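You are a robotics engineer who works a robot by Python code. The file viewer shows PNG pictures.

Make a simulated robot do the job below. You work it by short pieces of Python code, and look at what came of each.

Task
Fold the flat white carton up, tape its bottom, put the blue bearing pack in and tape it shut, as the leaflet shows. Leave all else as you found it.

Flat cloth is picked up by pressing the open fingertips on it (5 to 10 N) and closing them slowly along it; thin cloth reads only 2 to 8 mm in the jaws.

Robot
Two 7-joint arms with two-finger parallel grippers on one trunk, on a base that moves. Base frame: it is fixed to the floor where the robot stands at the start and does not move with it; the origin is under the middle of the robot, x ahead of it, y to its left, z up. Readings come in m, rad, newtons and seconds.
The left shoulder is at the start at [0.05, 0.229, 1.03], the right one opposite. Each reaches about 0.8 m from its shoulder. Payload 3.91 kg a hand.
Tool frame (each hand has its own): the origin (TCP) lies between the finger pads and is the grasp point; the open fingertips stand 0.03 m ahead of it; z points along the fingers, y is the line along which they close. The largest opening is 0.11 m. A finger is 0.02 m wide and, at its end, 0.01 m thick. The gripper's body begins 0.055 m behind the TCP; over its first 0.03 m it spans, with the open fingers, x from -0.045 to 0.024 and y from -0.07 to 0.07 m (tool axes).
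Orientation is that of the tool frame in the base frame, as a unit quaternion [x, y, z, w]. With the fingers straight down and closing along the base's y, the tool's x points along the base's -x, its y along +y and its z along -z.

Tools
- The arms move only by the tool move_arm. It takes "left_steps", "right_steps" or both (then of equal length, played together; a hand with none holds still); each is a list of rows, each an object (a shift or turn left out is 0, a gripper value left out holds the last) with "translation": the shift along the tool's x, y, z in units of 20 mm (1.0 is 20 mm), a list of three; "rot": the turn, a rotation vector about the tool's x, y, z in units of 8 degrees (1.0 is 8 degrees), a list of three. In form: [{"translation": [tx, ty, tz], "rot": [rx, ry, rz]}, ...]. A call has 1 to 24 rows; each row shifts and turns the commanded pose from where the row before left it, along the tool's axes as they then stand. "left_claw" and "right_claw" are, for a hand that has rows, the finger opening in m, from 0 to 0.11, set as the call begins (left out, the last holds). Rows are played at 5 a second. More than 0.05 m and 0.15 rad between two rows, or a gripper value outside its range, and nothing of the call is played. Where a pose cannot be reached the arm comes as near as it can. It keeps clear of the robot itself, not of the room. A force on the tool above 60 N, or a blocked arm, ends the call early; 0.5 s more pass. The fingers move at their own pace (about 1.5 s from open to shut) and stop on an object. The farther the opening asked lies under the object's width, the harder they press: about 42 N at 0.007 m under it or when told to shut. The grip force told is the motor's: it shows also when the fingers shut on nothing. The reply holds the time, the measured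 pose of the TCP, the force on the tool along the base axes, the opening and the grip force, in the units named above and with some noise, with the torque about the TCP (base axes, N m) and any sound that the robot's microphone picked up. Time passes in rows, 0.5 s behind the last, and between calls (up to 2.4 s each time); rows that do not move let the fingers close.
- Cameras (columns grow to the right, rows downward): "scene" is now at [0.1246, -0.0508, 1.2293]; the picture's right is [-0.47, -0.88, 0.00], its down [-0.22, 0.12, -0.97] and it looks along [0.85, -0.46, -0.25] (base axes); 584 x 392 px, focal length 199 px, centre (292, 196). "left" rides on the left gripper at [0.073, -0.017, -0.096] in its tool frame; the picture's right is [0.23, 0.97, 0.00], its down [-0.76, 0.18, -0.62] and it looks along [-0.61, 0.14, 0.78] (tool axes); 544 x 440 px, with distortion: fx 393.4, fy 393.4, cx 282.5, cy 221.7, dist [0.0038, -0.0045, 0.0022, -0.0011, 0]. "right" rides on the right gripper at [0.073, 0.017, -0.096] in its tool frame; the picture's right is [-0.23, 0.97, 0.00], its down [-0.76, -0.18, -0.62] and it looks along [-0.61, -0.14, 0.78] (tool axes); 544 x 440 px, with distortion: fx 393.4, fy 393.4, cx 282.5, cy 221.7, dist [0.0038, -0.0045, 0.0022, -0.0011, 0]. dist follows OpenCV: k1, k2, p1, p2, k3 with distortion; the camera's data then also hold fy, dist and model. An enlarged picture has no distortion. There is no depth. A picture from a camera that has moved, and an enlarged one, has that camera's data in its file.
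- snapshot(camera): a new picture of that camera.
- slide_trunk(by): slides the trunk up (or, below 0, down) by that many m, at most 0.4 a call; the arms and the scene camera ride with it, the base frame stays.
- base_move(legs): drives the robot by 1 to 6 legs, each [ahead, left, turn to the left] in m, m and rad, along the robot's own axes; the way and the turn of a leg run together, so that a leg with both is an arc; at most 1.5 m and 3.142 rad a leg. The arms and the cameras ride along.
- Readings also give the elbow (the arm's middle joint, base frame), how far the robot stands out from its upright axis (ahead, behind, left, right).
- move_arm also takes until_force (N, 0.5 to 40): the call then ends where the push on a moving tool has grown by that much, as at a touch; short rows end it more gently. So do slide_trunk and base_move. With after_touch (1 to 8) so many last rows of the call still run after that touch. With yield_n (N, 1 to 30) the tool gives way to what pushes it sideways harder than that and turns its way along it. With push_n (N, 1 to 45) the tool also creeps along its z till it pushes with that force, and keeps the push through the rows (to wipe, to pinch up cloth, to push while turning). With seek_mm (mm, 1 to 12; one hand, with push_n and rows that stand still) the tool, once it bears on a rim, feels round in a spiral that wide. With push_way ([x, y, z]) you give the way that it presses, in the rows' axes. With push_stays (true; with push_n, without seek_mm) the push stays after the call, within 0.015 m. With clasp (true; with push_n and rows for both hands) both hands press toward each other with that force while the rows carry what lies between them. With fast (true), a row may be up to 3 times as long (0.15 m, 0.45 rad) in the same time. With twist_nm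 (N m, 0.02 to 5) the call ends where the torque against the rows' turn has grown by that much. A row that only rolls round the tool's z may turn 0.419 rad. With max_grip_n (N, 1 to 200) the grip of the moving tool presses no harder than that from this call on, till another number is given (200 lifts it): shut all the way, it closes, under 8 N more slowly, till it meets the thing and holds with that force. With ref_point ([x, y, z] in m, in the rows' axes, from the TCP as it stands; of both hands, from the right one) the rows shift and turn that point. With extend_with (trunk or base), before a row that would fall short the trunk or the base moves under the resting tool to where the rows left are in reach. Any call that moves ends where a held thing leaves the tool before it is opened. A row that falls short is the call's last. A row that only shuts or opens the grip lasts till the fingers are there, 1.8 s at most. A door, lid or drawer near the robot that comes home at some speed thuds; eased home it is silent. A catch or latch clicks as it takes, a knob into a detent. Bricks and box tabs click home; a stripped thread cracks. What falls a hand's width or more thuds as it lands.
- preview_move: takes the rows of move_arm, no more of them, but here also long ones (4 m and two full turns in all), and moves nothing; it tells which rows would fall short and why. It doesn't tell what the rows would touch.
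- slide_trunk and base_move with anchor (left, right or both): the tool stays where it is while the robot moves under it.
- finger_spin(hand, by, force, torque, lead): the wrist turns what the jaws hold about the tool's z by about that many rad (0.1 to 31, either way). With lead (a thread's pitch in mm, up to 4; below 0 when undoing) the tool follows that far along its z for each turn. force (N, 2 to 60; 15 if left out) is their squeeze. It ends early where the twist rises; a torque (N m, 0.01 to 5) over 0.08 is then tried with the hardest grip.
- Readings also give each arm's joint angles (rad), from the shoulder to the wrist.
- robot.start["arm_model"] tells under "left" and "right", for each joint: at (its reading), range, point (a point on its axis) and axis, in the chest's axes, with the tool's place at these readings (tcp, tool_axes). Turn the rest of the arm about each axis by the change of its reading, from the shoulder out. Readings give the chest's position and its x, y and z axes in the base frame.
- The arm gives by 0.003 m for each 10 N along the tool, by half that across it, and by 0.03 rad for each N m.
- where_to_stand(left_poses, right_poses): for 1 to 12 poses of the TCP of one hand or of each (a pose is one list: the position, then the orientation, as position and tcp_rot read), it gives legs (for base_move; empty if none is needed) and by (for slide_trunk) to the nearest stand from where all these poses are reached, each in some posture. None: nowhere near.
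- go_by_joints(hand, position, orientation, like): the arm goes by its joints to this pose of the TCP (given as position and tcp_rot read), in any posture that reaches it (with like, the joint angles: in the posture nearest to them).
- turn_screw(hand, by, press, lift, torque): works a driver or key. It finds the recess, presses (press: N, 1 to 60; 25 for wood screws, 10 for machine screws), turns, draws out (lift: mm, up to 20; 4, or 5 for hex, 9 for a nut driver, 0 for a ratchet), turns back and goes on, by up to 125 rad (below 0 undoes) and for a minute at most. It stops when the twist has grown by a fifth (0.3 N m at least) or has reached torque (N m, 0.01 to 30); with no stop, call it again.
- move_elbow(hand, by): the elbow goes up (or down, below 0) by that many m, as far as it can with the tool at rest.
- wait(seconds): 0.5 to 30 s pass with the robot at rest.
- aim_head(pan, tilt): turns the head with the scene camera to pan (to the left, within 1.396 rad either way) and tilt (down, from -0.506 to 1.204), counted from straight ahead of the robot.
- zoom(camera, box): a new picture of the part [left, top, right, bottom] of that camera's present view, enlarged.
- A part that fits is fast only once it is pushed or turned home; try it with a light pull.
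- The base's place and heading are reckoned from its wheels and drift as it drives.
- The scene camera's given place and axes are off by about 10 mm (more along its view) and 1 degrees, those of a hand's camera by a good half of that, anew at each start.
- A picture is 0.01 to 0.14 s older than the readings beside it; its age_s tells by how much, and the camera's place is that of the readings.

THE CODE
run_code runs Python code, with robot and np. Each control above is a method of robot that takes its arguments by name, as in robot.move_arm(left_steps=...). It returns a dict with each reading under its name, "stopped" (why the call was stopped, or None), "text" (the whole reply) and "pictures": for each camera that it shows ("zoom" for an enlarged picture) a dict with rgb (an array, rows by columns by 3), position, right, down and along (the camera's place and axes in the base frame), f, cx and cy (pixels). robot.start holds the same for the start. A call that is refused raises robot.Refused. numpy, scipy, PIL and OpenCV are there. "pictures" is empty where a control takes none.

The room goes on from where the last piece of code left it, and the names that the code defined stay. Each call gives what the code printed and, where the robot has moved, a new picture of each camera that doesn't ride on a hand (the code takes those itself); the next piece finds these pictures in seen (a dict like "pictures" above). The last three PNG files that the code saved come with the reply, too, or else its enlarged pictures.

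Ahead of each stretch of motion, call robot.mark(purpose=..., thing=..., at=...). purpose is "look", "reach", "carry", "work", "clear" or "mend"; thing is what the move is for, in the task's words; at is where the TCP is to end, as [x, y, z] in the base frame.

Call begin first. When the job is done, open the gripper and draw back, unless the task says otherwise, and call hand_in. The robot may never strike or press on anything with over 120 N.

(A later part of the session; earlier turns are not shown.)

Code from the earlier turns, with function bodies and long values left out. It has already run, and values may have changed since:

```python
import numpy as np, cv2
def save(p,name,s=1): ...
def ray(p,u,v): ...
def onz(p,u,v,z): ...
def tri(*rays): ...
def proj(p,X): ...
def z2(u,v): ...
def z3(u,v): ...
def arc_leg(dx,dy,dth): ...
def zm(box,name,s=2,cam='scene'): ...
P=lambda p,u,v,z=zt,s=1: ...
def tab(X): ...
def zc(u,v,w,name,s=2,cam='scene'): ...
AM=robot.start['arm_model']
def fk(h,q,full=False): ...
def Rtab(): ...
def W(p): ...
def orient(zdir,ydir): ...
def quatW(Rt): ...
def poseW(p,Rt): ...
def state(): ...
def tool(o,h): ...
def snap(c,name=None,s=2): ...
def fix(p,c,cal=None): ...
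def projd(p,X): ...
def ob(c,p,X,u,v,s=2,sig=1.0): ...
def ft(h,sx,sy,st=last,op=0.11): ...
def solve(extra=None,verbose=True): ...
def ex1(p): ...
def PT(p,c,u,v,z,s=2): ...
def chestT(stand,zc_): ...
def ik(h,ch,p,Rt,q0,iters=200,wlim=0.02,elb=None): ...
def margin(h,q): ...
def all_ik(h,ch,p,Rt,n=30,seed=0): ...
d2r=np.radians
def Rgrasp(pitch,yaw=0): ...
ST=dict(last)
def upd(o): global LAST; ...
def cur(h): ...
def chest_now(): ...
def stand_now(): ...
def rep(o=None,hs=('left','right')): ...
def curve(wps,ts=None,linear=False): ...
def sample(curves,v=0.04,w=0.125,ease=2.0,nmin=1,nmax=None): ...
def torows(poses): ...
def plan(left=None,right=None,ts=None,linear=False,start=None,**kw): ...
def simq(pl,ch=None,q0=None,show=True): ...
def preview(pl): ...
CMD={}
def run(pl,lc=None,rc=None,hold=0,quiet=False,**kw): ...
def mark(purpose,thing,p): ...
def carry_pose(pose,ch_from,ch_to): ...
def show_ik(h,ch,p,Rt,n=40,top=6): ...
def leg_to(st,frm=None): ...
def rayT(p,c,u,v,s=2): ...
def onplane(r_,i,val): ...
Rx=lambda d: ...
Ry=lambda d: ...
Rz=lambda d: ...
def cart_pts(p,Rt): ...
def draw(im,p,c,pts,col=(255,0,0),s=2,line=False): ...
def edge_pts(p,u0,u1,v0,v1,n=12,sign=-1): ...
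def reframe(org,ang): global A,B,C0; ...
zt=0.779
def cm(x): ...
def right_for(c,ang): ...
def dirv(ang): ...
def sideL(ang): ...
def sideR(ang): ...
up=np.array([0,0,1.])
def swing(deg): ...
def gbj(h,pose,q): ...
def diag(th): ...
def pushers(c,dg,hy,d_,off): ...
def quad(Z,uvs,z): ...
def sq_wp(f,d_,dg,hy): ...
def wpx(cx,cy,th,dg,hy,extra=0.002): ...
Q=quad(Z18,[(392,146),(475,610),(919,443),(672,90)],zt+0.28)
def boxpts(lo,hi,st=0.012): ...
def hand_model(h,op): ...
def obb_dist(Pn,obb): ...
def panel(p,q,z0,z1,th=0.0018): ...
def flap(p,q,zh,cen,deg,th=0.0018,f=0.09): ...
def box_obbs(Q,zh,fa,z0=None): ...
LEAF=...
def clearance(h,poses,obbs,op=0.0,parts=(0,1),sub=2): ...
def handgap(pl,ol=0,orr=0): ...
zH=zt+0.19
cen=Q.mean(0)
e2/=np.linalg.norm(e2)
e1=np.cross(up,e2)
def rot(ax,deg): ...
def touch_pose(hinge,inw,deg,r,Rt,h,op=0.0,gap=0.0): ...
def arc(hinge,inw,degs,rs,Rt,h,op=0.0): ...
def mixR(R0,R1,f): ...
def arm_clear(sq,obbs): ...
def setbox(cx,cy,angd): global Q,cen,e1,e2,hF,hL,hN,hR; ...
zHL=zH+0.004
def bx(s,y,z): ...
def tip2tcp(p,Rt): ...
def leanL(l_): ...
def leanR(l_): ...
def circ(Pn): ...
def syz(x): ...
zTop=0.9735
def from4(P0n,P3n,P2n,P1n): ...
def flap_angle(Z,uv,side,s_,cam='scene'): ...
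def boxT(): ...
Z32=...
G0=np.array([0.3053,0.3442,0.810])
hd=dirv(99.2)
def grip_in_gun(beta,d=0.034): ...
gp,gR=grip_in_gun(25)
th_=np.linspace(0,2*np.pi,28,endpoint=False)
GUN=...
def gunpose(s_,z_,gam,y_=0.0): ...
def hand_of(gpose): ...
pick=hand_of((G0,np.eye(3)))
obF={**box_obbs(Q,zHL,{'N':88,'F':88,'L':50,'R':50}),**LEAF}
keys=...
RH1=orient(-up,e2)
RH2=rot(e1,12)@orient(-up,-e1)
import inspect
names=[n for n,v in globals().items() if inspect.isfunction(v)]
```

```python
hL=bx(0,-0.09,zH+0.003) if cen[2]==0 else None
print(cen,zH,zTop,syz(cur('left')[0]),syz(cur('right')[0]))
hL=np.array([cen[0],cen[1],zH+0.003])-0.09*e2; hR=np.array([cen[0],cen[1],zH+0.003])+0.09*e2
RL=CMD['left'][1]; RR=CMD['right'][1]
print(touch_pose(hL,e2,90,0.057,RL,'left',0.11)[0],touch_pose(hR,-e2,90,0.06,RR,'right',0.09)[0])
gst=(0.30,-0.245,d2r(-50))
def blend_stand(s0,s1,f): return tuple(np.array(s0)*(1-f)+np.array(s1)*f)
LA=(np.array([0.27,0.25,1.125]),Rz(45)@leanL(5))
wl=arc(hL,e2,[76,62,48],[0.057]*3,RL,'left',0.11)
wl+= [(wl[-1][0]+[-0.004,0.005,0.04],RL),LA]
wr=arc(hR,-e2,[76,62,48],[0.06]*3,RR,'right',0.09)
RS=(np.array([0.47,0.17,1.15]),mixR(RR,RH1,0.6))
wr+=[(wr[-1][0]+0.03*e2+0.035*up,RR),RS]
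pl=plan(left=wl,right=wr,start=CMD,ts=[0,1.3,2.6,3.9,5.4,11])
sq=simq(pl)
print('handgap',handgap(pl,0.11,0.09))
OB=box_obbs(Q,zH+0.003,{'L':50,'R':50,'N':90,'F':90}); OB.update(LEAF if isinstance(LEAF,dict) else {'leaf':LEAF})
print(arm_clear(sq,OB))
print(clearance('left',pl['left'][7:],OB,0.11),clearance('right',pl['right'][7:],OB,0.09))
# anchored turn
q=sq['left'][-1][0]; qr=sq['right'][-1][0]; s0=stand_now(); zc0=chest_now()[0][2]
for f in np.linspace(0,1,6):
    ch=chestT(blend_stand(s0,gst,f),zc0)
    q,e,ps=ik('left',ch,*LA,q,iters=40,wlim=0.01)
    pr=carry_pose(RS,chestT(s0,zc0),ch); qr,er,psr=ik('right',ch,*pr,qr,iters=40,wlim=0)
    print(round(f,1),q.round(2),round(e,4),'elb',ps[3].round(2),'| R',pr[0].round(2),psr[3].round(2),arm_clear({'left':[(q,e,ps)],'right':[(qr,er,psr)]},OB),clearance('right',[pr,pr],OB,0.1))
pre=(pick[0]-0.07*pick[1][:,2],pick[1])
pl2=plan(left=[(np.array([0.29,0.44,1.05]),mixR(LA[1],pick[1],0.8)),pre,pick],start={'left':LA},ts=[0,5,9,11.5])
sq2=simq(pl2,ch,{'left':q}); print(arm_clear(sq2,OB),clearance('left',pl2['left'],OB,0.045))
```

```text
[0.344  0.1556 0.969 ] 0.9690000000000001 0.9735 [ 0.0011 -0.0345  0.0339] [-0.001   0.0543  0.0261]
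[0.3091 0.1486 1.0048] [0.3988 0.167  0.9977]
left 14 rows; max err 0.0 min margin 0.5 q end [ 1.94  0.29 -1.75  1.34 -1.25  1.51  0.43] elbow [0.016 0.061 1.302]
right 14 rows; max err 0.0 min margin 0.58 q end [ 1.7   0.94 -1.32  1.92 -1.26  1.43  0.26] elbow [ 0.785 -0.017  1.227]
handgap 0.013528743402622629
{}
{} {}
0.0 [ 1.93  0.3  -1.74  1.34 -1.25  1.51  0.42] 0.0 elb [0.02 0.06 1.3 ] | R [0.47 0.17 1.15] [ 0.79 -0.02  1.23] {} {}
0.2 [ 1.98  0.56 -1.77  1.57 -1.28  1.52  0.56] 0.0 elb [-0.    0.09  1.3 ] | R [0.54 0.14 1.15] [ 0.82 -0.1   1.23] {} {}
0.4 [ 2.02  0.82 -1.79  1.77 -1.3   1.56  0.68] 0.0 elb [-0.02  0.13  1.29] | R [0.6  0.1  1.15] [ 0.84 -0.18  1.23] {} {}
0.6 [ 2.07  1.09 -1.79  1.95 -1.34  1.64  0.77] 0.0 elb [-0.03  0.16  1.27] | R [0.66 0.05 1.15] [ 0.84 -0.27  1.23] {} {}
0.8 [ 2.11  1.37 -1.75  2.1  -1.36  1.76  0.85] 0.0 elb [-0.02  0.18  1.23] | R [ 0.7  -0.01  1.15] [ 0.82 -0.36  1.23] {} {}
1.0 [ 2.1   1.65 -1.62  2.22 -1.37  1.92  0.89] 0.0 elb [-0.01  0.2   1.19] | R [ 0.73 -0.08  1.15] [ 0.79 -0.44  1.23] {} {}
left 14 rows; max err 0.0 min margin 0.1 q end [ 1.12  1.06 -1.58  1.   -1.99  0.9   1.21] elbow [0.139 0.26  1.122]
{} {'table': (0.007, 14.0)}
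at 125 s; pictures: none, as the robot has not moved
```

```python
print(np.array(AM['left']['range']).round(2).tolist())
def trial(LA,RS,show=True):
    wl=arc(hL,e2,[76,62,48],[0.057]*3,RL,'left',0.11)
    wl+= [(wl[-1][0]+[-0.006,0.005,0.04],RL),LA]
    wr=arc(hR,-e2,[76,62,48],[0.06]*3,RR,'right',0.09)
    wr+=[(wr[-1][0]+0.04*e2+0.03*up,RR),RS]
    pl=plan(left=wl,right=wr,start=CMD,ts=[0,1.3,2.6,3.9,5.4,11])
    sq=simq(pl)
    print('gap',[round(handgap({h:pl[h][i:i+2] for h in pl},0.11,0.09),3) for i in range(len(pl['left'])-1)])
    print(arm_clear(sq,OB),clearance('left',pl['left'][7:],OB,0.11),clearance('right',pl['right'][7:],OB,0.09))
    q=sq['left'][-1][0]; qr=sq['right'][-1][0]
    for f in np.linspace(0,1,6):
        ch=chestT(blend_stand(s0,gst,f),zc0)
        q,e,ps=ik('left',ch,*LA,q,iters=40,wlim=0.01)
        pr=carry_pose(RS,chestT(s0,zc0),ch); qr,er,psr=ik('right',ch,*pr,qr,iters=40,wlim=0)
        print(round(f,1),q.round(2),round(e,4),'elb',ps[3].round(2),'| R',pr[0].round(2),psr[3].round(2),arm_clear({'left':[(q,e,ps)],'right':[(qr,er,psr)]},OB),clearance('right',[pr,pr],OB,0.1))
    pl2=plan(left=[(np.array([0.29,0.46,1.0]),mixR(LA[1],pick[1],0.85)),pre,pick],start={'left':LA},ts=[0,5,8,10.5])
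    sq2=simq(pl2,ch,{'left':q}); print(arm_clear(sq2,OB),clearance('left',pl2['left'],OB,0.045))
    print([r_[0].round(2).tolist() for r_ in sq2['left'][::3]])
    return pl
LA=(np.array([0.27,0.37,1.10]),Rx(22)@Rz(55)@leanL(0))
print(LA[1].round(2))
RS=(np.array([0.47,0.17,1.15]),mixR(RR,RH1,0.8))
pl=trial(LA,RS)
```

```text
[[-1.15, 2.97], [-0.4, 2.57], [-2.57, 2.57], [0.03, 2.51], [-2.86, 2.86], [-2.01, 2.01], [-3.0, 3.0]]
[[ 0.4   0.92  0.  ]
 [ 0.85 -0.37  0.37]
 [ 0.34 -0.15 -0.93]]
left 17 rows; max err 0.0 min margin 0.54 q end [ 1.79  0.14 -1.71  0.99 -1.61  1.34  0.44] elbow [0.063 0.081 1.262]
right 17 rows; max err 0.0 min margin 0.45 q end [ 1.87  0.83 -1.49  1.87 -1.28  1.56  0.61] elbow [0.76  0.002 1.264]
gap [np.float64(0.014), np.float64(0.017), np.float64(0.037), np.float64(0.076), np.float64(0.096), np.float64(0.095), np.float64(0.095), np.float64(0.095), np.float64(0.096), np.float64(0.099), np.float64(0.099), np.float64(0.103), np.float64(0.111), np.float64(0.117), np.float64(0.118), np.float64(0.125), np.float64(0.132)]
{} {'fL': (0.028, 4.0), 'fR': (0.033, 7.0)} {}
0.0 [ 1.79  0.14 -1.7   0.98 -1.62  1.35  0.43] 0.0 elb [0.07 0.08 1.26] | R [0.47 0.17 1.15] [0.76 0.   1.26] {} {}
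0.2 [ 1.83  0.45 -1.74  1.28 -1.66  1.38  0.6 ] 0.0 elb [0.03 0.12 1.27] | R [0.54 0.14 1.15] [ 0.8  -0.07  1.26] {} {}
0.4 [ 1.87  0.74 -1.76  1.52 -1.7   1.43  0.72] 0.0 elb [0.01 0.15 1.26] | R [0.6  0.1  1.15] [ 0.82 -0.16  1.26] {} {}
0.6 [ 1.91  1.03 -1.77  1.73 -1.74  1.5   0.8 ] 0.0 elb [-0.    0.17  1.25] | R [0.66 0.05 1.15] [ 0.82 -0.24  1.26] {} {}
0.8 [ 1.95  1.32 -1.74  1.9  -1.79  1.6   0.83] 0.0 elb [-0.01  0.19  1.23] | R [ 0.7  -0.01  1.15] [ 0.81 -0.33  1.26] {} {}
1.0 [ 1.94  1.62 -1.66  2.04 -1.83  1.72  0.82] 0.0 elb [-0.   0.2  1.2] | R [ 0.73 -0.08  1.15] [ 0.79 -0.41  1.26] {} {}
left 11 rows; max err 0.0 min margin 0.29 q end [ 1.13  1.06 -1.6   1.   -1.98  0.9   1.21] elbow [0.139 0.26  1.124]
{} {'table': (0.007, 11.0)}
[[1.88, 1.62, -1.6, 2.04, -1.83, 1.71, 0.82], [1.68, 1.55, -1.56, 1.88, -1.92, 1.56, 1.03], [1.44, 1.38, -1.61, 1.58, -2.02, 1.27, 1.28], [1.21, 1.15, -1.62, 1.19, -2.02, 0.99, 1.29]]
at 125 s; pictures: none, as the robot has not moved
```

```python
mark('clear','carton flaps',LA[0])
o=run(pl)
p=snap('scene','s.png',2); pL=snap('left','l.png',2)
```

```text
t 129.5 stopped: None
left [0.2699 0.3723 1.0982] z [ 0.002  0.371 -0.929] y [ 0.916 -0.373 -0.148] F [ 0.1 -0.1  0.1] M [-0.01  0.    0.03] open 0.1098 0.0
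   q [1.84, 0.129, -1.81, 0.981, -1.518, 1.292, 0.431] elbow [0.067 0.081 1.272]
right [0.4696 0.1694 1.1507] z [-0.205  0.096 -0.974] y [ 0.866  0.481 -0.136] F [0.5 0.4 0.6] M [-0.02 -0.01 -0.04] open 0.0903 0.0
   q [1.674, 0.794, -1.237, 1.869, -1.372, 1.707, 0.644] elbow [0.756 0.016 1.225]
   | left joints allow a turn about the tool's z of: [3.316, -2.618]
   | right joints allow a turn about the tool's z of: [2.443, -3.665]
   | stops so far: 2, the hardest at 66 N
   left off target [-0.1  2.3 -1.8] mm [-0.2 -0.  -0.2] deg
   right off target [-0.4 -0.6  0.7] mm [ 0.  -0.1  0.4] deg
at 130 s; pictures: scene, s.png, l.png
```

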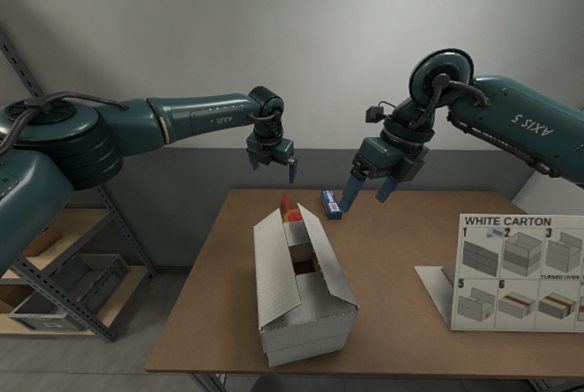

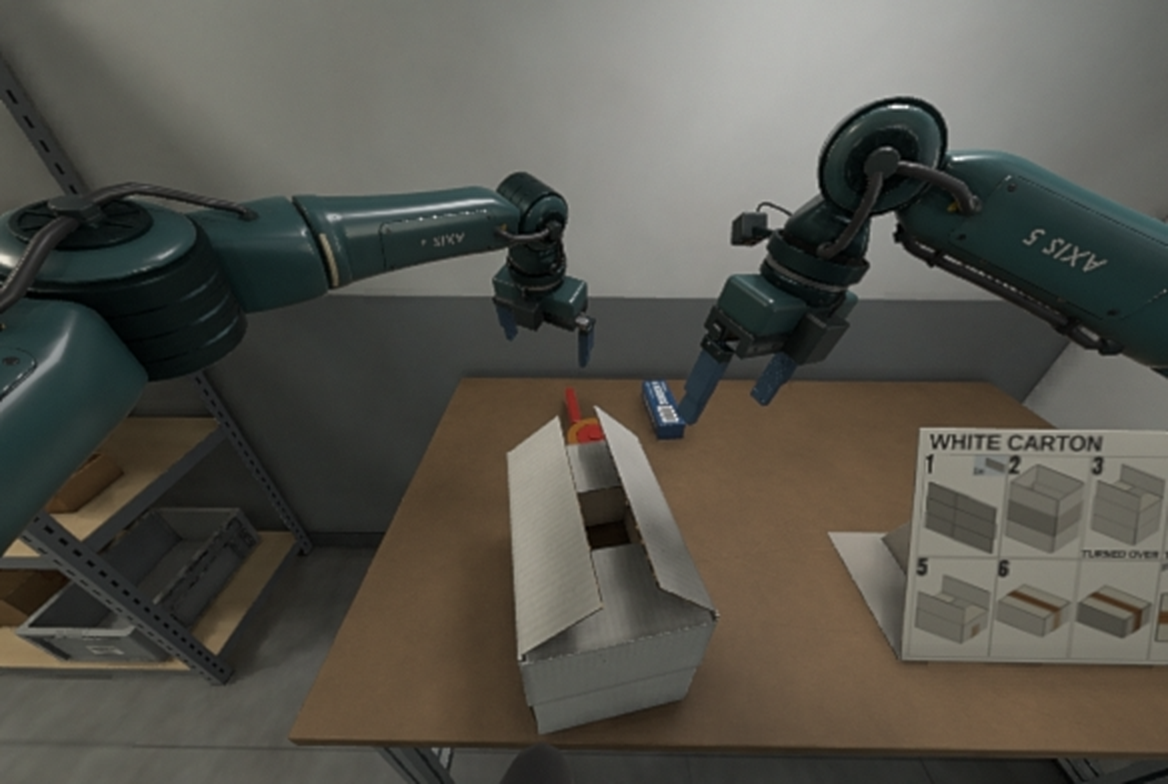

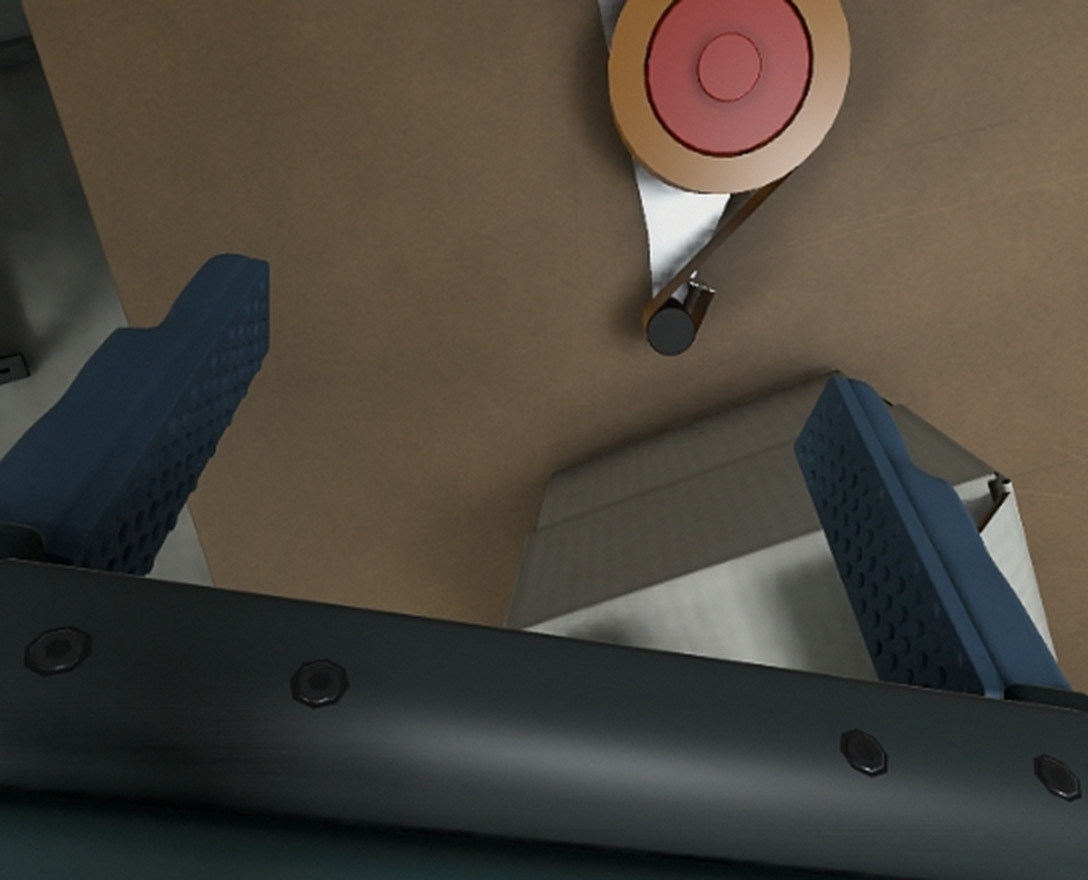

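```python
Z=zc(342,150,80,'z1.png',2,'left')
Z2=zc(360,80,200,'z2.png',2,'left')
print(PT(pL,'left',670,331,0.837),PT(pL,'left',729,67,0.841))
```

```text
[0.3015 0.3478 0.837 ] [0.3426 0.4589 0.841 ]
at 130 s; pictures: z1.png, z2.png
```

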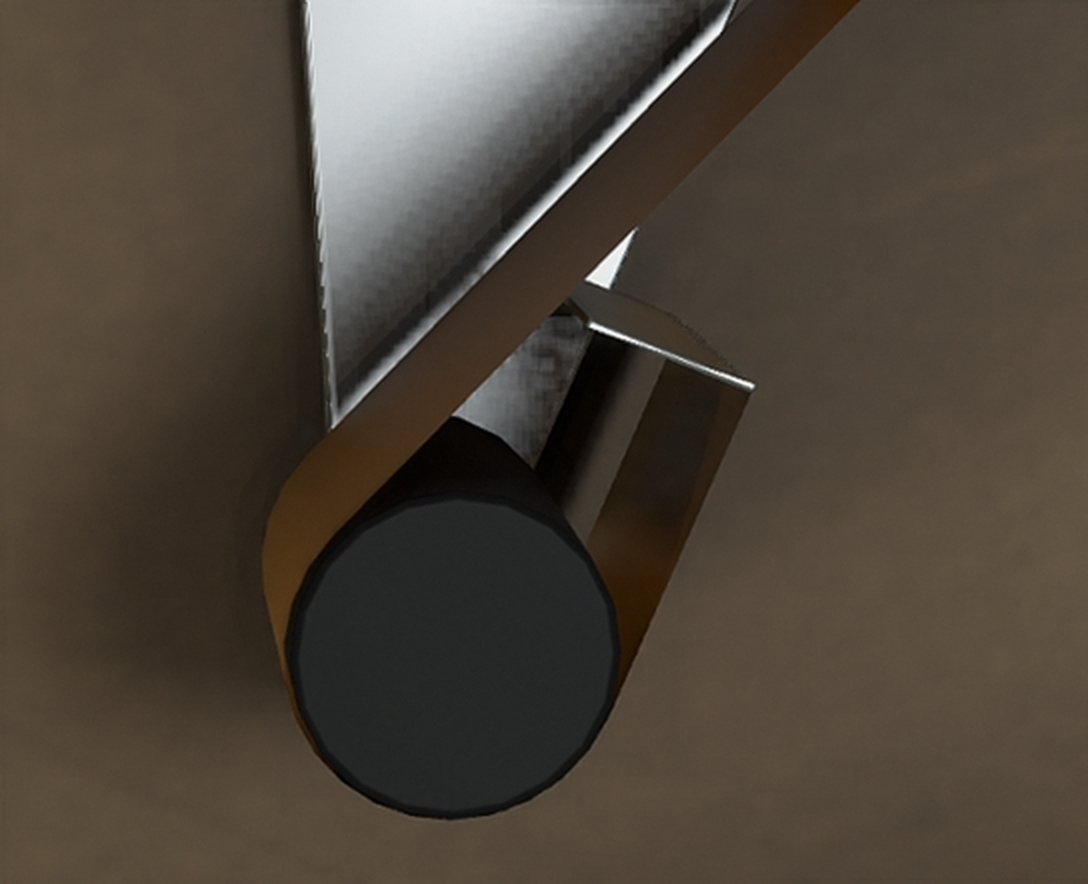

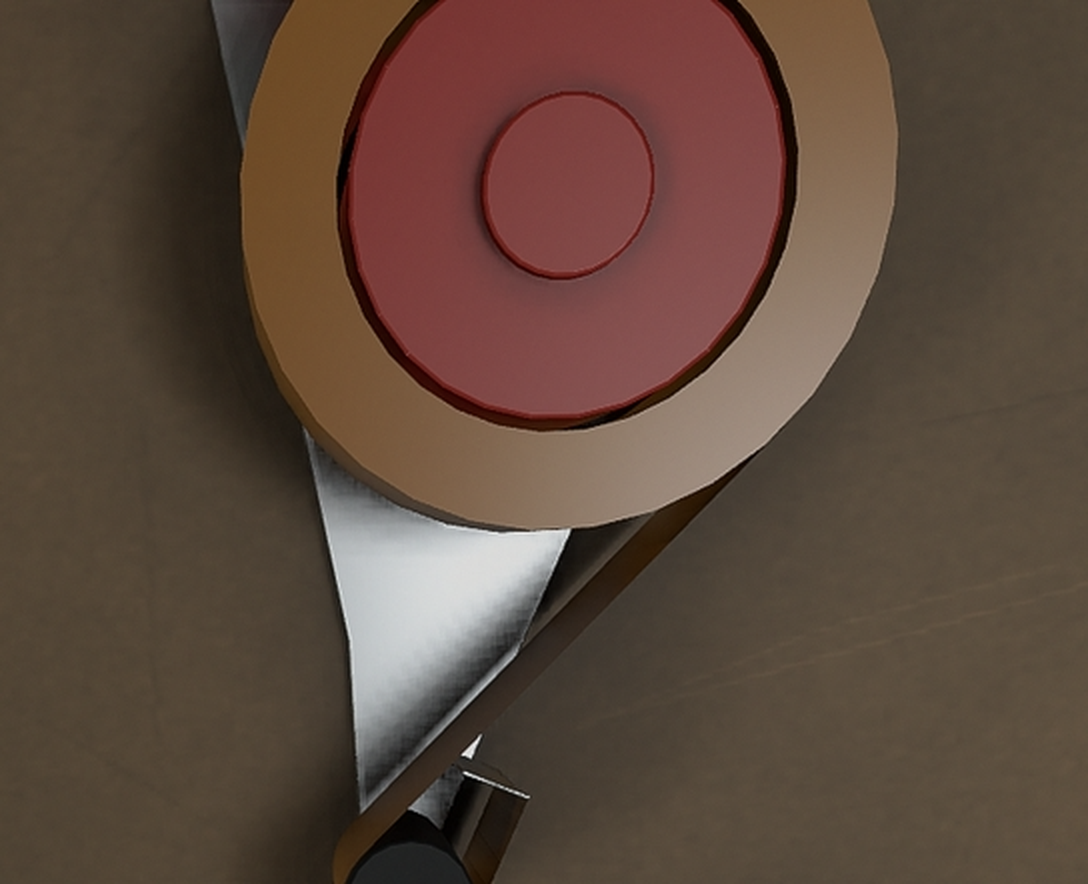

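```python
lg=leg_to(gst); print(lg)
mark('reach','tape gun',pick[0])
o=upd(robot.base_move(legs=[lg],anchor='left')); rep(o); print(stand_now(),chest_now()[0],o['stands out'])
```

```text
[0.01479366896630509, 0.0330527135193276, -0.8845728039504108]
t 136.9 stopped: None
left [0.2572 0.3703 1.0984] z [-0.004  0.374 -0.928] y [ 0.926 -0.349 -0.145] F [-0.4  0.1  0.8] M [0.01 0.03 0.01] open 0.1098 0.0
   q [2.241, 1.611, -1.951, 2.037, -1.834, 1.726, 0.829] elbow [-0.013  0.202  1.191]
right [ 0.7268 -0.0713  1.1518] z [-0.062  0.218 -0.974] y [ 0.928 -0.347 -0.137] F [ 0.1 -0.8 -0.5] M [0.01 0.01 0.  ] open 0.0903 0.1
   q [1.676, 0.794, -1.237, 1.868, -1.37, 1.709, 0.644] elbow [ 0.794 -0.387  1.227]
   | stops so far: 2, the hardest at 66 N
(np.float64(0.2967039735094609), np.float64(-0.2443801025313466), np.float64(-0.8500918220467539)) [ 0.2965 -0.2426  1.1923] [0.521, 0.295, 0.598, 0.505]
at 137 s; pictures: scene
```

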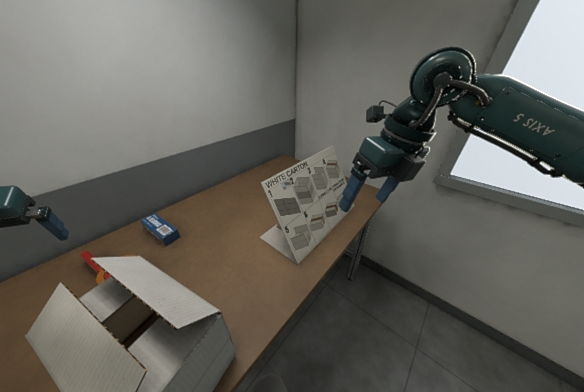

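```python
pL2=snap('left','l.png',2); p=snap('scene','s.png',2)
```

```text
at 137 s; pictures: l.png, s.png
```

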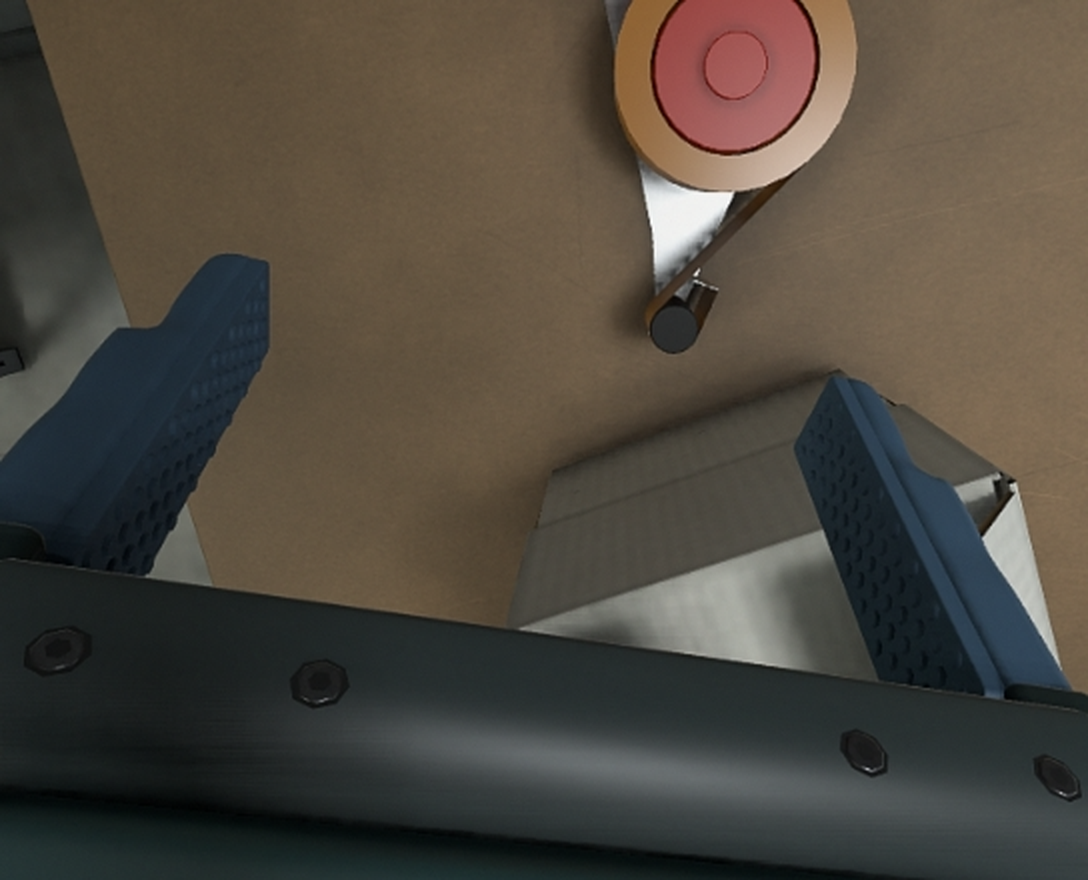

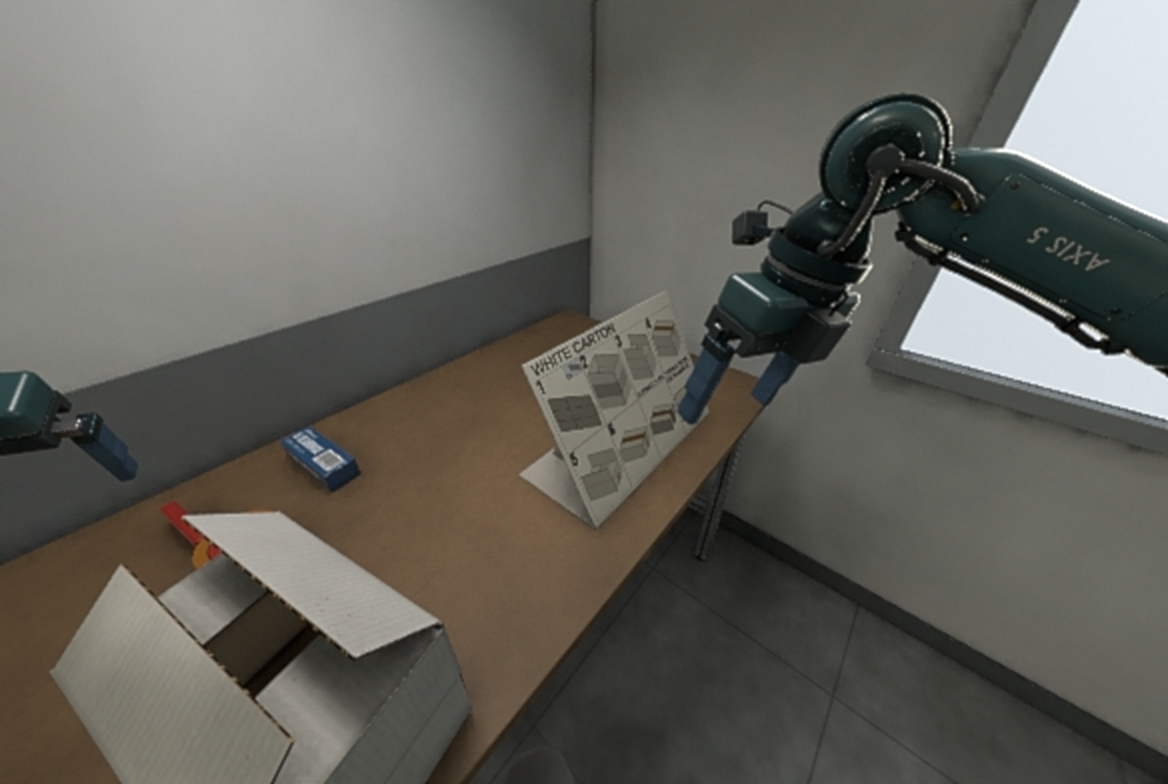

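```python
def match(pa,pb,uv,w=14,srch=14):
    a=cv2.cvtColor(pa['rgb'],cv2.COLOR_RGB2GRAY).astype(np.float32); b=cv2.cvtColor(pb['rgb'],cv2.COLOR_RGB2GRAY).astype(np.float32)
    u,v=int(uv[0]//2),int(uv[1]//2); t=a[v-w:v+w+1,u-w:u+w+1]; v0=max(0,v-w-srch); u0=max(0,u-w-srch); S=b[v0:v+w+srch+1,u0:u+w+srch+1]
    r_=cv2.matchTemplate(S,t,cv2.TM_CCOEFF_NORMED); j,i=np.unravel_index(r_.argmax(),r_.shape)
    f=lambda m,c,p_: 0.5*(m-p_)/(m-2*c+p_)
    return uv[0]+2*(u0+i+w+f(*r_[j,i-1:i+2])-u),uv[1]+2*(v0+j+w+f(*r_[j-1:j+2,i])-v),r_.max()
def refit(old,new):
    """old: table coords of points as known; new: the same points as now measured"""
    old=np.array(old)[:,:2]; new=np.array(new)[:,:2]; mo,mn=old.mean(0),new.mean(0); a,b=old-mo,new-mn
    ang=np.arctan2((a[:,0]*b[:,1]-a[:,1]*b[:,0]).sum(),(a*b).sum()); Rm=np.array([[np.cos(ang),-np.sin(ang)],[np.sin(ang),np.cos(ang)]])
    org=mn-Rm@mo; print('org',org.round(4),'ang',np.degrees(ang).round(2),'res mm',((old@Rm.T+org-new)*1000).round(1).tolist()); return org,ang
pts=[((670,331),0.837),((729,67),0.841),((553,472),zt),((998,482),zH),((122,300),zt)]
old=[];new=[]
for uv,z in pts[:4]:
    m=match(pL,pL2,uv,w=18); old.append(PT(pL,'left',*uv,z)); new.append(PT(pL2,'left',m[0],m[1],z)); print(uv,np.round(m,2),old[-1],new[-1])
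org,ang=refit(old,new)
```

```text
(670, 331) [673.24 328.72   0.97] [0.3015 0.3478 0.837 ] [0.2923 0.3491 0.837 ]
(729, 67) [735.27  64.84   0.95] [0.3426 0.4589 0.841 ] [0.3315 0.461  0.841 ]
(553, 472) [553.32 469.97   0.98] [0.2238 0.2662 0.779 ] [0.2159 0.2659 0.779 ]
(998, 482) [1002.84  482.12    0.96] [0.395  0.3027 0.969 ] [0.3867 0.3051 0.969 ]
org [-0.0034 -0.0038] ang 0.95 res mm [[-0.0, -0.2], [0.0, -0.3], [0.1, 0.2], [-0.1, 0.3]]
at 137 s; pictures: none, as the robot has not moved
```

```python
reframe(org,ang); print(stand_now(),cur('left')[0])
pk=(pick[0]+[-0.004,0.002,0],pick[1]); pre=(pk[0]-0.075*pk[1][:,2],pk[1])
pl=plan(left=[(np.array([0.29,0.47,0.99]),mixR(cur('left')[1],pk[1],0.85)),pre],ts=[0,5,8])
sq=simq(pl); print(arm_clear(sq,OB),clearance('left',pl['left'],OB,0.06)); print(preview(pl))
pl3=plan(left=[(np.array([0.29,0.47,0.99]),mixR(cur('left')[1],pk[1],0.85)),pre,pk],ts=[0,5,8,10.5])
sq=simq(pl3); print(preview(pl3))
```

```text
(np.float64(0.29604412191541163), np.float64(-0.24549866034579468), np.float64(-0.8667410542647837)) [0.2668 0.3697 1.0984]
left 9 rows; max err 0.0 min margin 0.28 q end [ 1.31  1.22 -1.66  1.32 -2.03  1.08  1.33] elbow [0.095 0.258 1.158]
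{} {}
preview: every row is in reach
{'stopped': None, 'text': 'every row is in reach', 'every row is in reach': '', 'pictures': {}}
left 11 rows; max err 0.0 min margin 0.28 q end [ 1.16  1.06 -1.64  1.   -1.97  0.9   1.21] elbow [0.135 0.262 1.123]
preview: every row is in reach
{'stopped': None, 'text': 'every row is in reach', 'every row is in reach': '', 'pictures': {}}
at 137 s; pictures: scene
```

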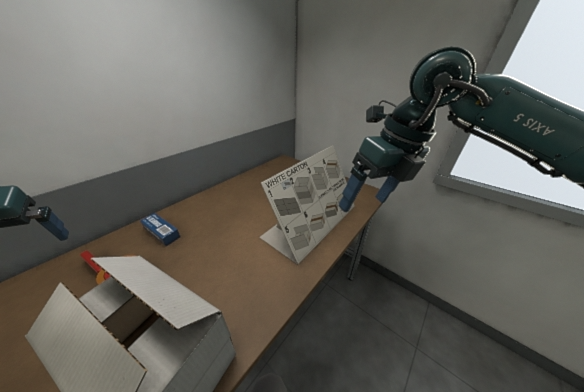

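```python
mark('reach','tape gun',pk[0])
o=run(pl,lc=0.055)
pL3=snap('left','l.png',2)
```

```text
t 139.2 stopped: None
left [0.307  0.51   0.8835] z [-0.072  0.415 -0.907] y [ 0.987  0.158 -0.006] F [ 0.6 -0.3 -0.5] M [ 0.02  0.04 -0.02] open 0.0554 0.1
   q [1.632, 1.173, -2.131, 1.321, -1.899, 0.958, 1.386] elbow [0.111 0.263 1.191]
   | left joints allow a turn about the tool's z of: [4.363, -1.571]
   | stops so far: 2, the hardest at 66 N
   left off target [ 1.4 -1.4 -1.5] mm [-0.2  0.3 -0.1] deg
at 139 s; pictures: scene, l.png
```

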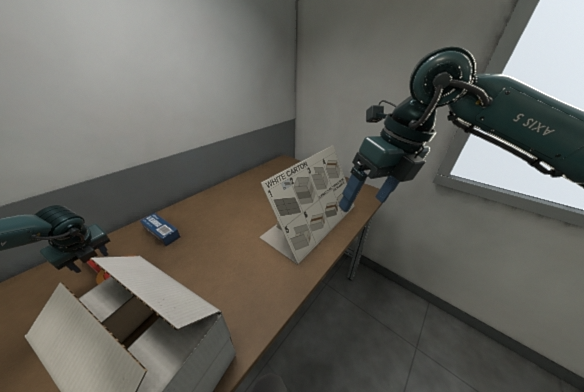

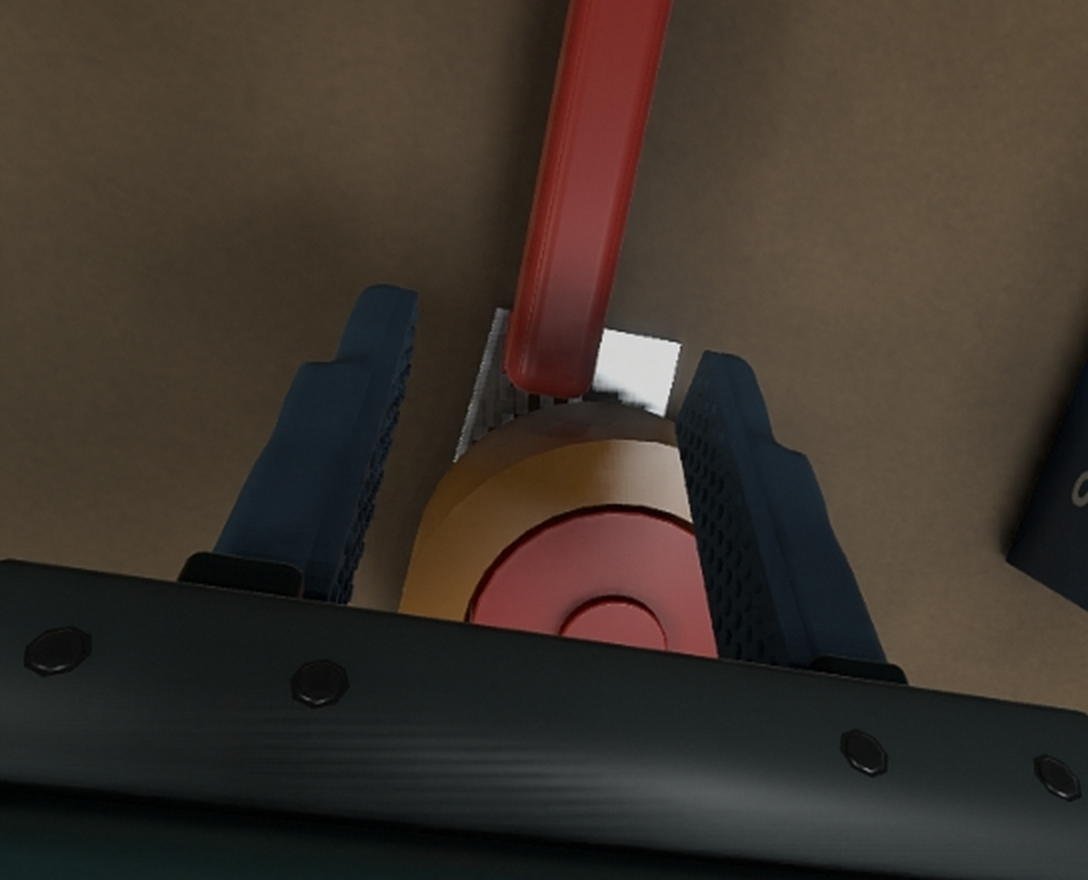

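```python
Z=zc(285,170,150,'z1.png',2,'left')
for z in (0.80,0.815,0.83):
    print(z,[PT(pL3,'left',u,v,z)[:2].round(4).tolist() for u,v in [(505,368),(592,385),(568,5),(671,5)]])
print('plate',[PT(pL3,'left',u,v,0.783)[:2].round(4).tolist() for u,v in [(497,308),(681,343),(455,458)]])
print('hub',PT(pL3,'left',617,596,0.841), PT(pL3,'left',617,506,0.839),PT(pL3,'left',620,440,0.835))
im=cv2.resize(pL3['rgb'],None,fx=2,fy=2,interpolation=cv2.INTER_CUBIC).copy()
g0=G0+[-0.004,0.002,0]
for k,c in (('handle',(0,255,0)),('roll',(0,255,255))): draw(im,pL3,'left',g0+GUN[k],c)
draw(im,pL3,'left',[pk[0]+pk[1]@[x,y,z] for x in(-.01,.01) for y in(-.0275,.0275) for z in(0,.03)],(255,255,0))
from PIL import Image
Image.fromarray(im).save('l.png')
```

```text
0.8 [[0.2978, 0.514], [0.3214, 0.5177], [0.2821, 0.6021], [0.3054, 0.6118]]
0.815 [[0.2967, 0.5161], [0.3186, 0.5195], [0.2822, 0.5978], [0.3038, 0.6068]]
0.83 [[0.2956, 0.5181], [0.3158, 0.5213], [0.2822, 0.5935], [0.3021, 0.6018]]
plate [[0.2911, 0.527], [0.3446, 0.5363], [0.2943, 0.4817]]
hub [0.3374 0.4782 0.841 ] [0.3298 0.4982 0.839 ] [0.3256 0.5122 0.835 ]
at 139 s; pictures: z1.png, l.png
```

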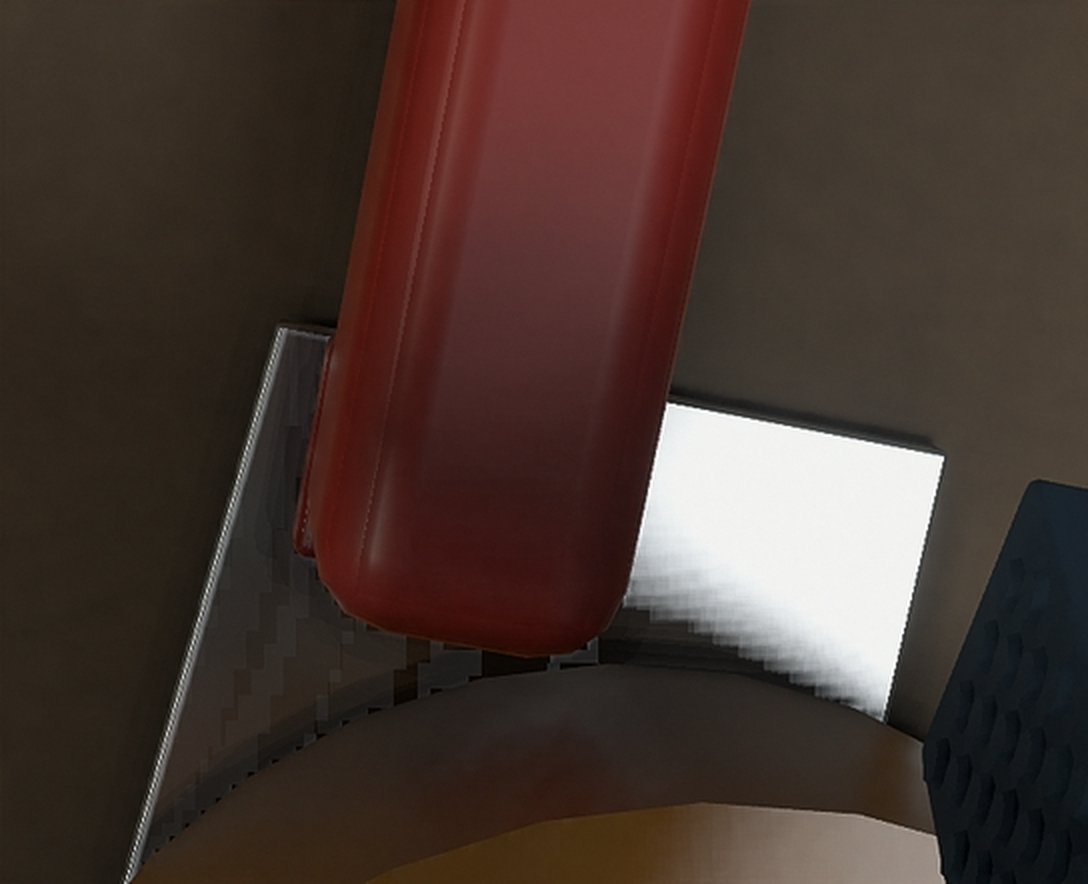

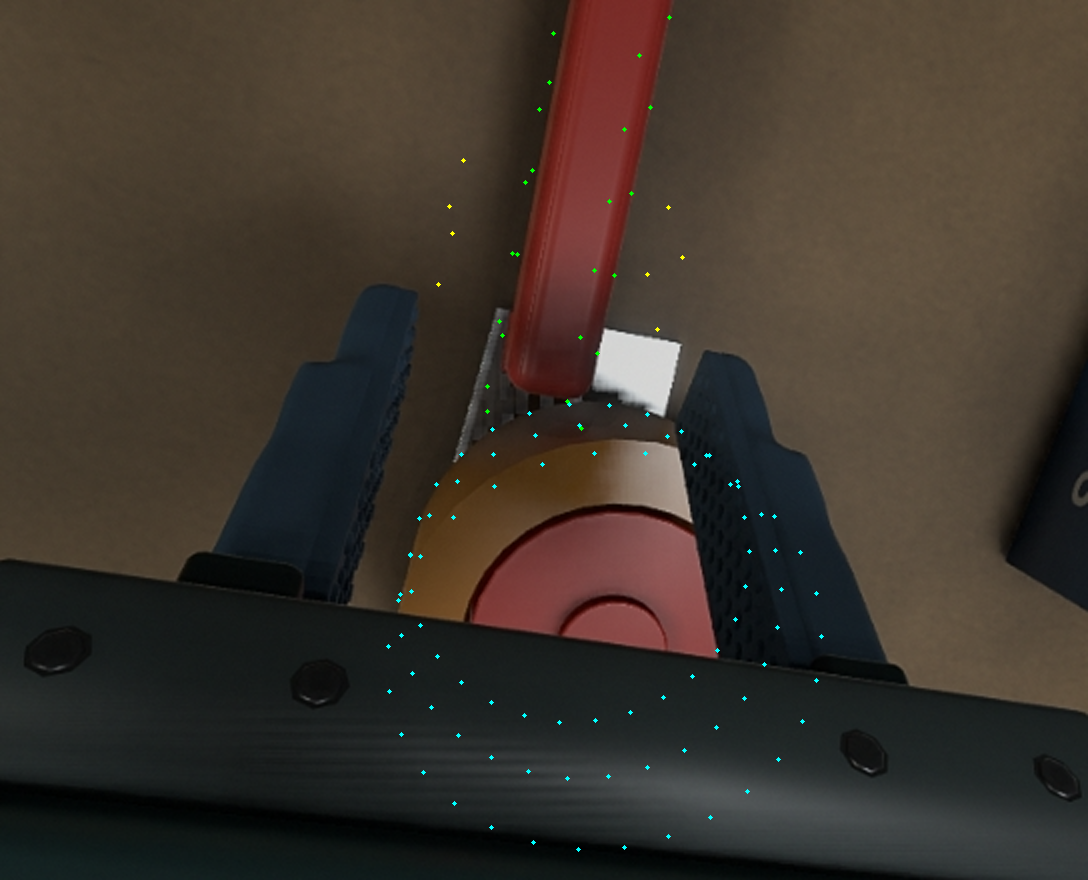

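```python
pk=(np.array([0.3036,0.539,0.817]),Rz(0.7)@pick[1])
pl=plan(left=[pk],v=0.022,ease=1.5)
mark('reach','tape gun',pk[0])
o=run(pl,lc=0.045)
pL4=snap('left','l.png',2)
```

```text
t 140.7 stopped: None
left [0.3027 0.5395 0.8175] z [-0.076  0.418 -0.905] y [ 0.984  0.178 -0.   ] F [ 0.7  0.1 -0.7] M [-0.01  0.01 -0.02] open 0.0455 0.0
   q [1.408, 1.019, -2.103, 1.014, -1.775, 0.771, 1.307] elbow [0.15  0.271 1.156]
   | left joints allow a turn about the tool's z of: [4.189, -1.745]
   | stops so far: 2, the hardest at 66 N
   left off target [-0.9  0.5  0.5] mm [0.1 0.1 0.4] deg
at 141 s; pictures: scene, l.png
```

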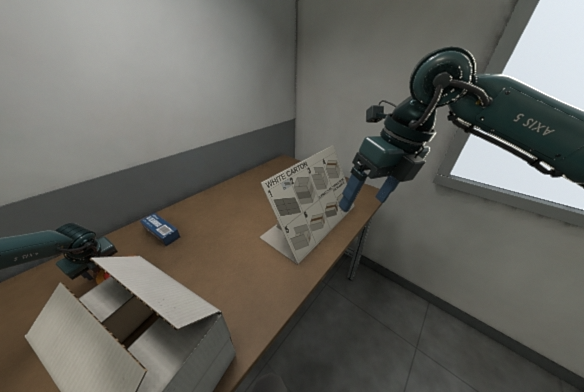

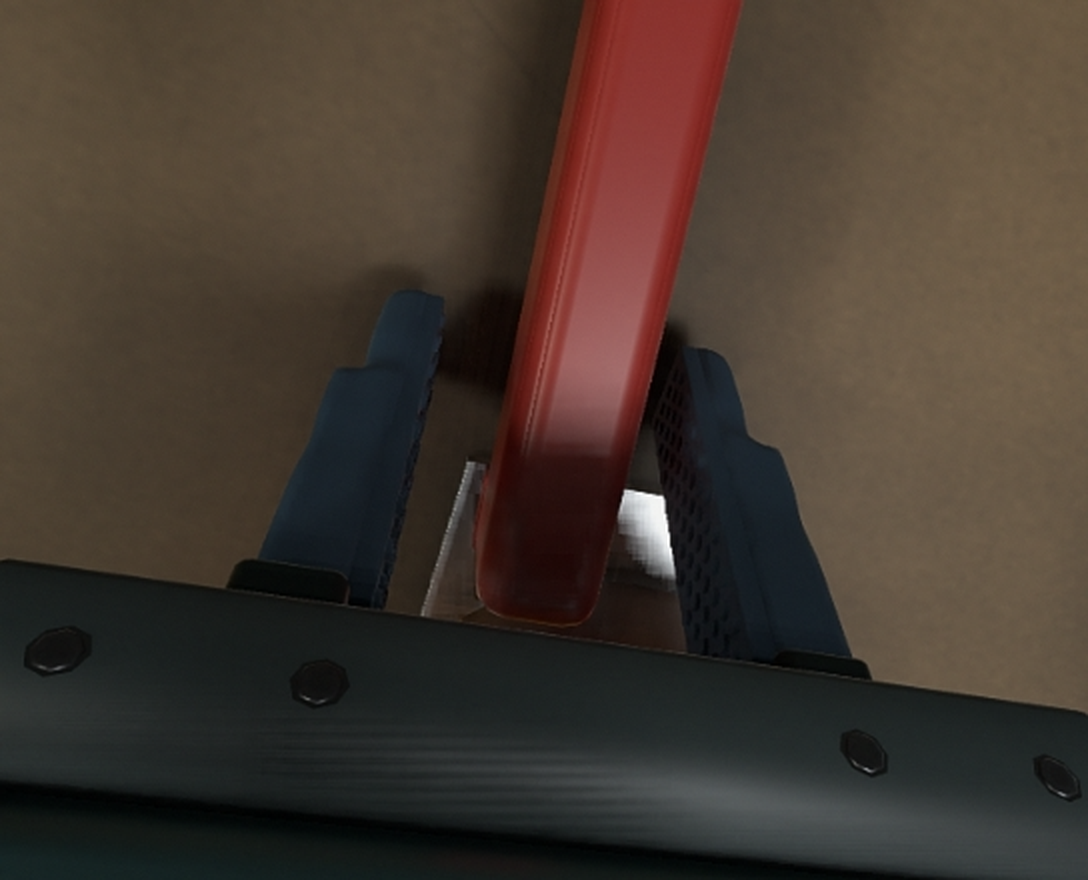

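```python
Z0=[{'translation':[0,0,0],'rot':[0,0,0]}]
o=upd(robot.move_arm(left_steps=Z0,left_claw=0.0,max_grip_n=200)); rep(o,('left',))
pL5=snap('left','l.png',2)
PICKED=cur('left'); print(PICKED)
```

```text
t 141.4 stopped: None
left [0.3026 0.5395 0.8175] z [-0.076  0.418 -0.905] y [ 0.984  0.178 -0.   ] F [0.4 0.7 0. ] M [0.01 0.03 0.04] open 0.0219 41.8
   q [1.408, 1.019, -2.103, 1.014, -1.777, 0.771, 1.307] elbow [0.15  0.271 1.156]
   | left_mean force: [-0.11, -0.29, 0.1]
   | right_mean force: [0.02, -0.36, -0.13]
   | left joints allow a turn about the tool's z of: [4.189, -1.745]
   | stops so far: 2, the hardest at 66 N
(array([0.3026, 0.5395, 0.8175]), array([[-0.1612,  0.984 , -0.0762],
       [ 0.8908,  0.1783,  0.418 ],
       [ 0.4249, -0.0004, -0.9052]]))
at 141 s; pictures: scene, l.png
```

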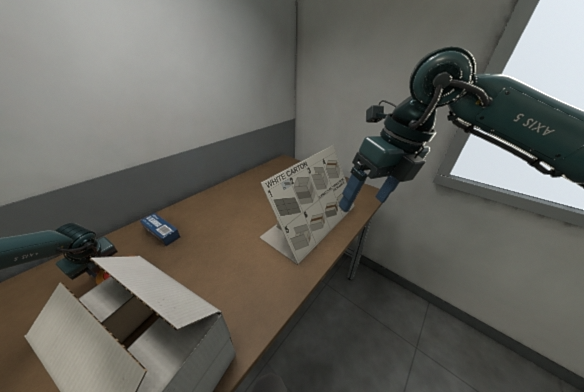

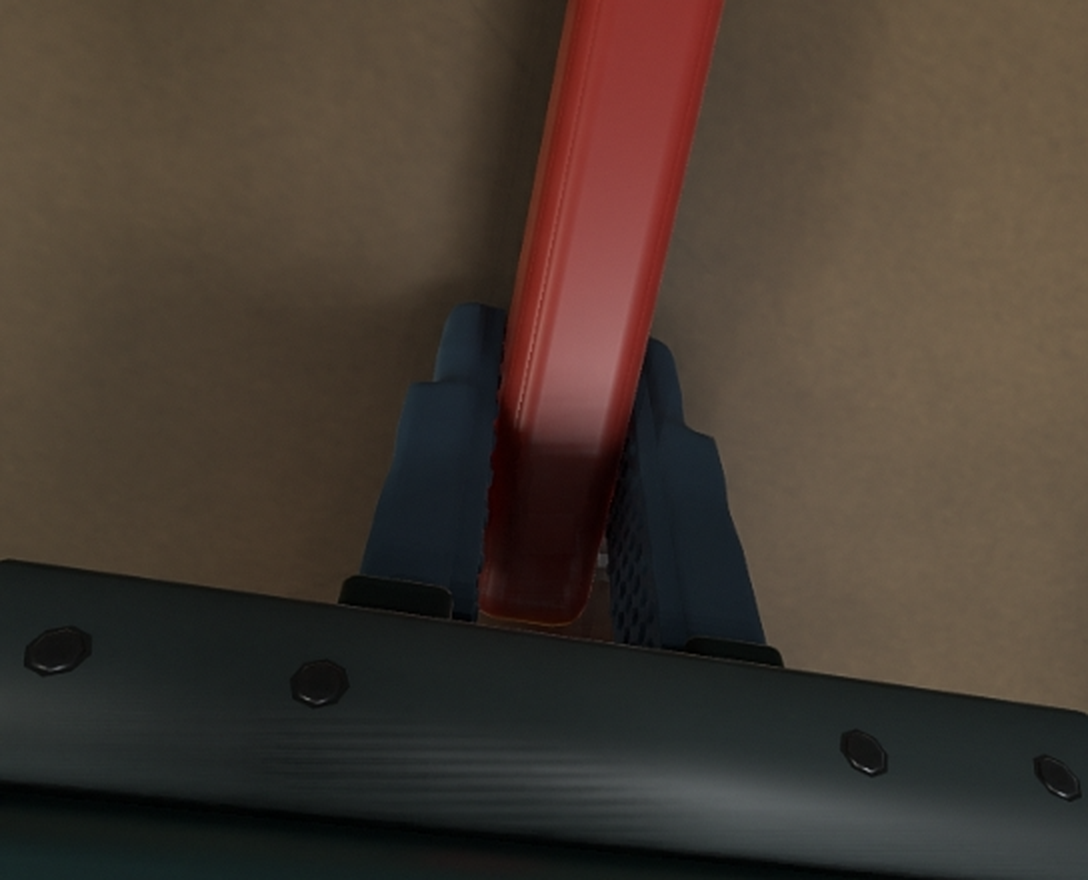

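```python
def redge(p,vs):
    im=p['rgb'].astype(float); red=(im[...,0]+5)/(im[...,1]+5); out=[]
    for v in vs:
        row=red[v,200:420]; idx=np.where(row>1.9)[0]; out.append((200+idx[0]-0.5,200+idx[-1]+0.5,v))
    return out
for pp in (pL4,pL5):
    E=redge(pp,range(5,140,10))
    Lp=np.array([PT(pp,'left',l,v,0.80,1)[:2] for l,r_,v in E]); Rp=np.array([PT(pp,'left',r_,v,0.822,1)[:2] for l,r_,v in E])
    for X in (Lp,Rp):
        k=np.polyfit(X[:,1]-0.54,X[:,0],1); print(np.degrees(np.arctan2(1,k[0])).round(2),k[1].round(4),end=' | ')
    print()
```

```text
99.72 0.2938 | 99.52 0.3141 | 
100.46 0.2921 | 100.2 0.3122 |
at 141 s; pictures: none, as the robot has not moved
```

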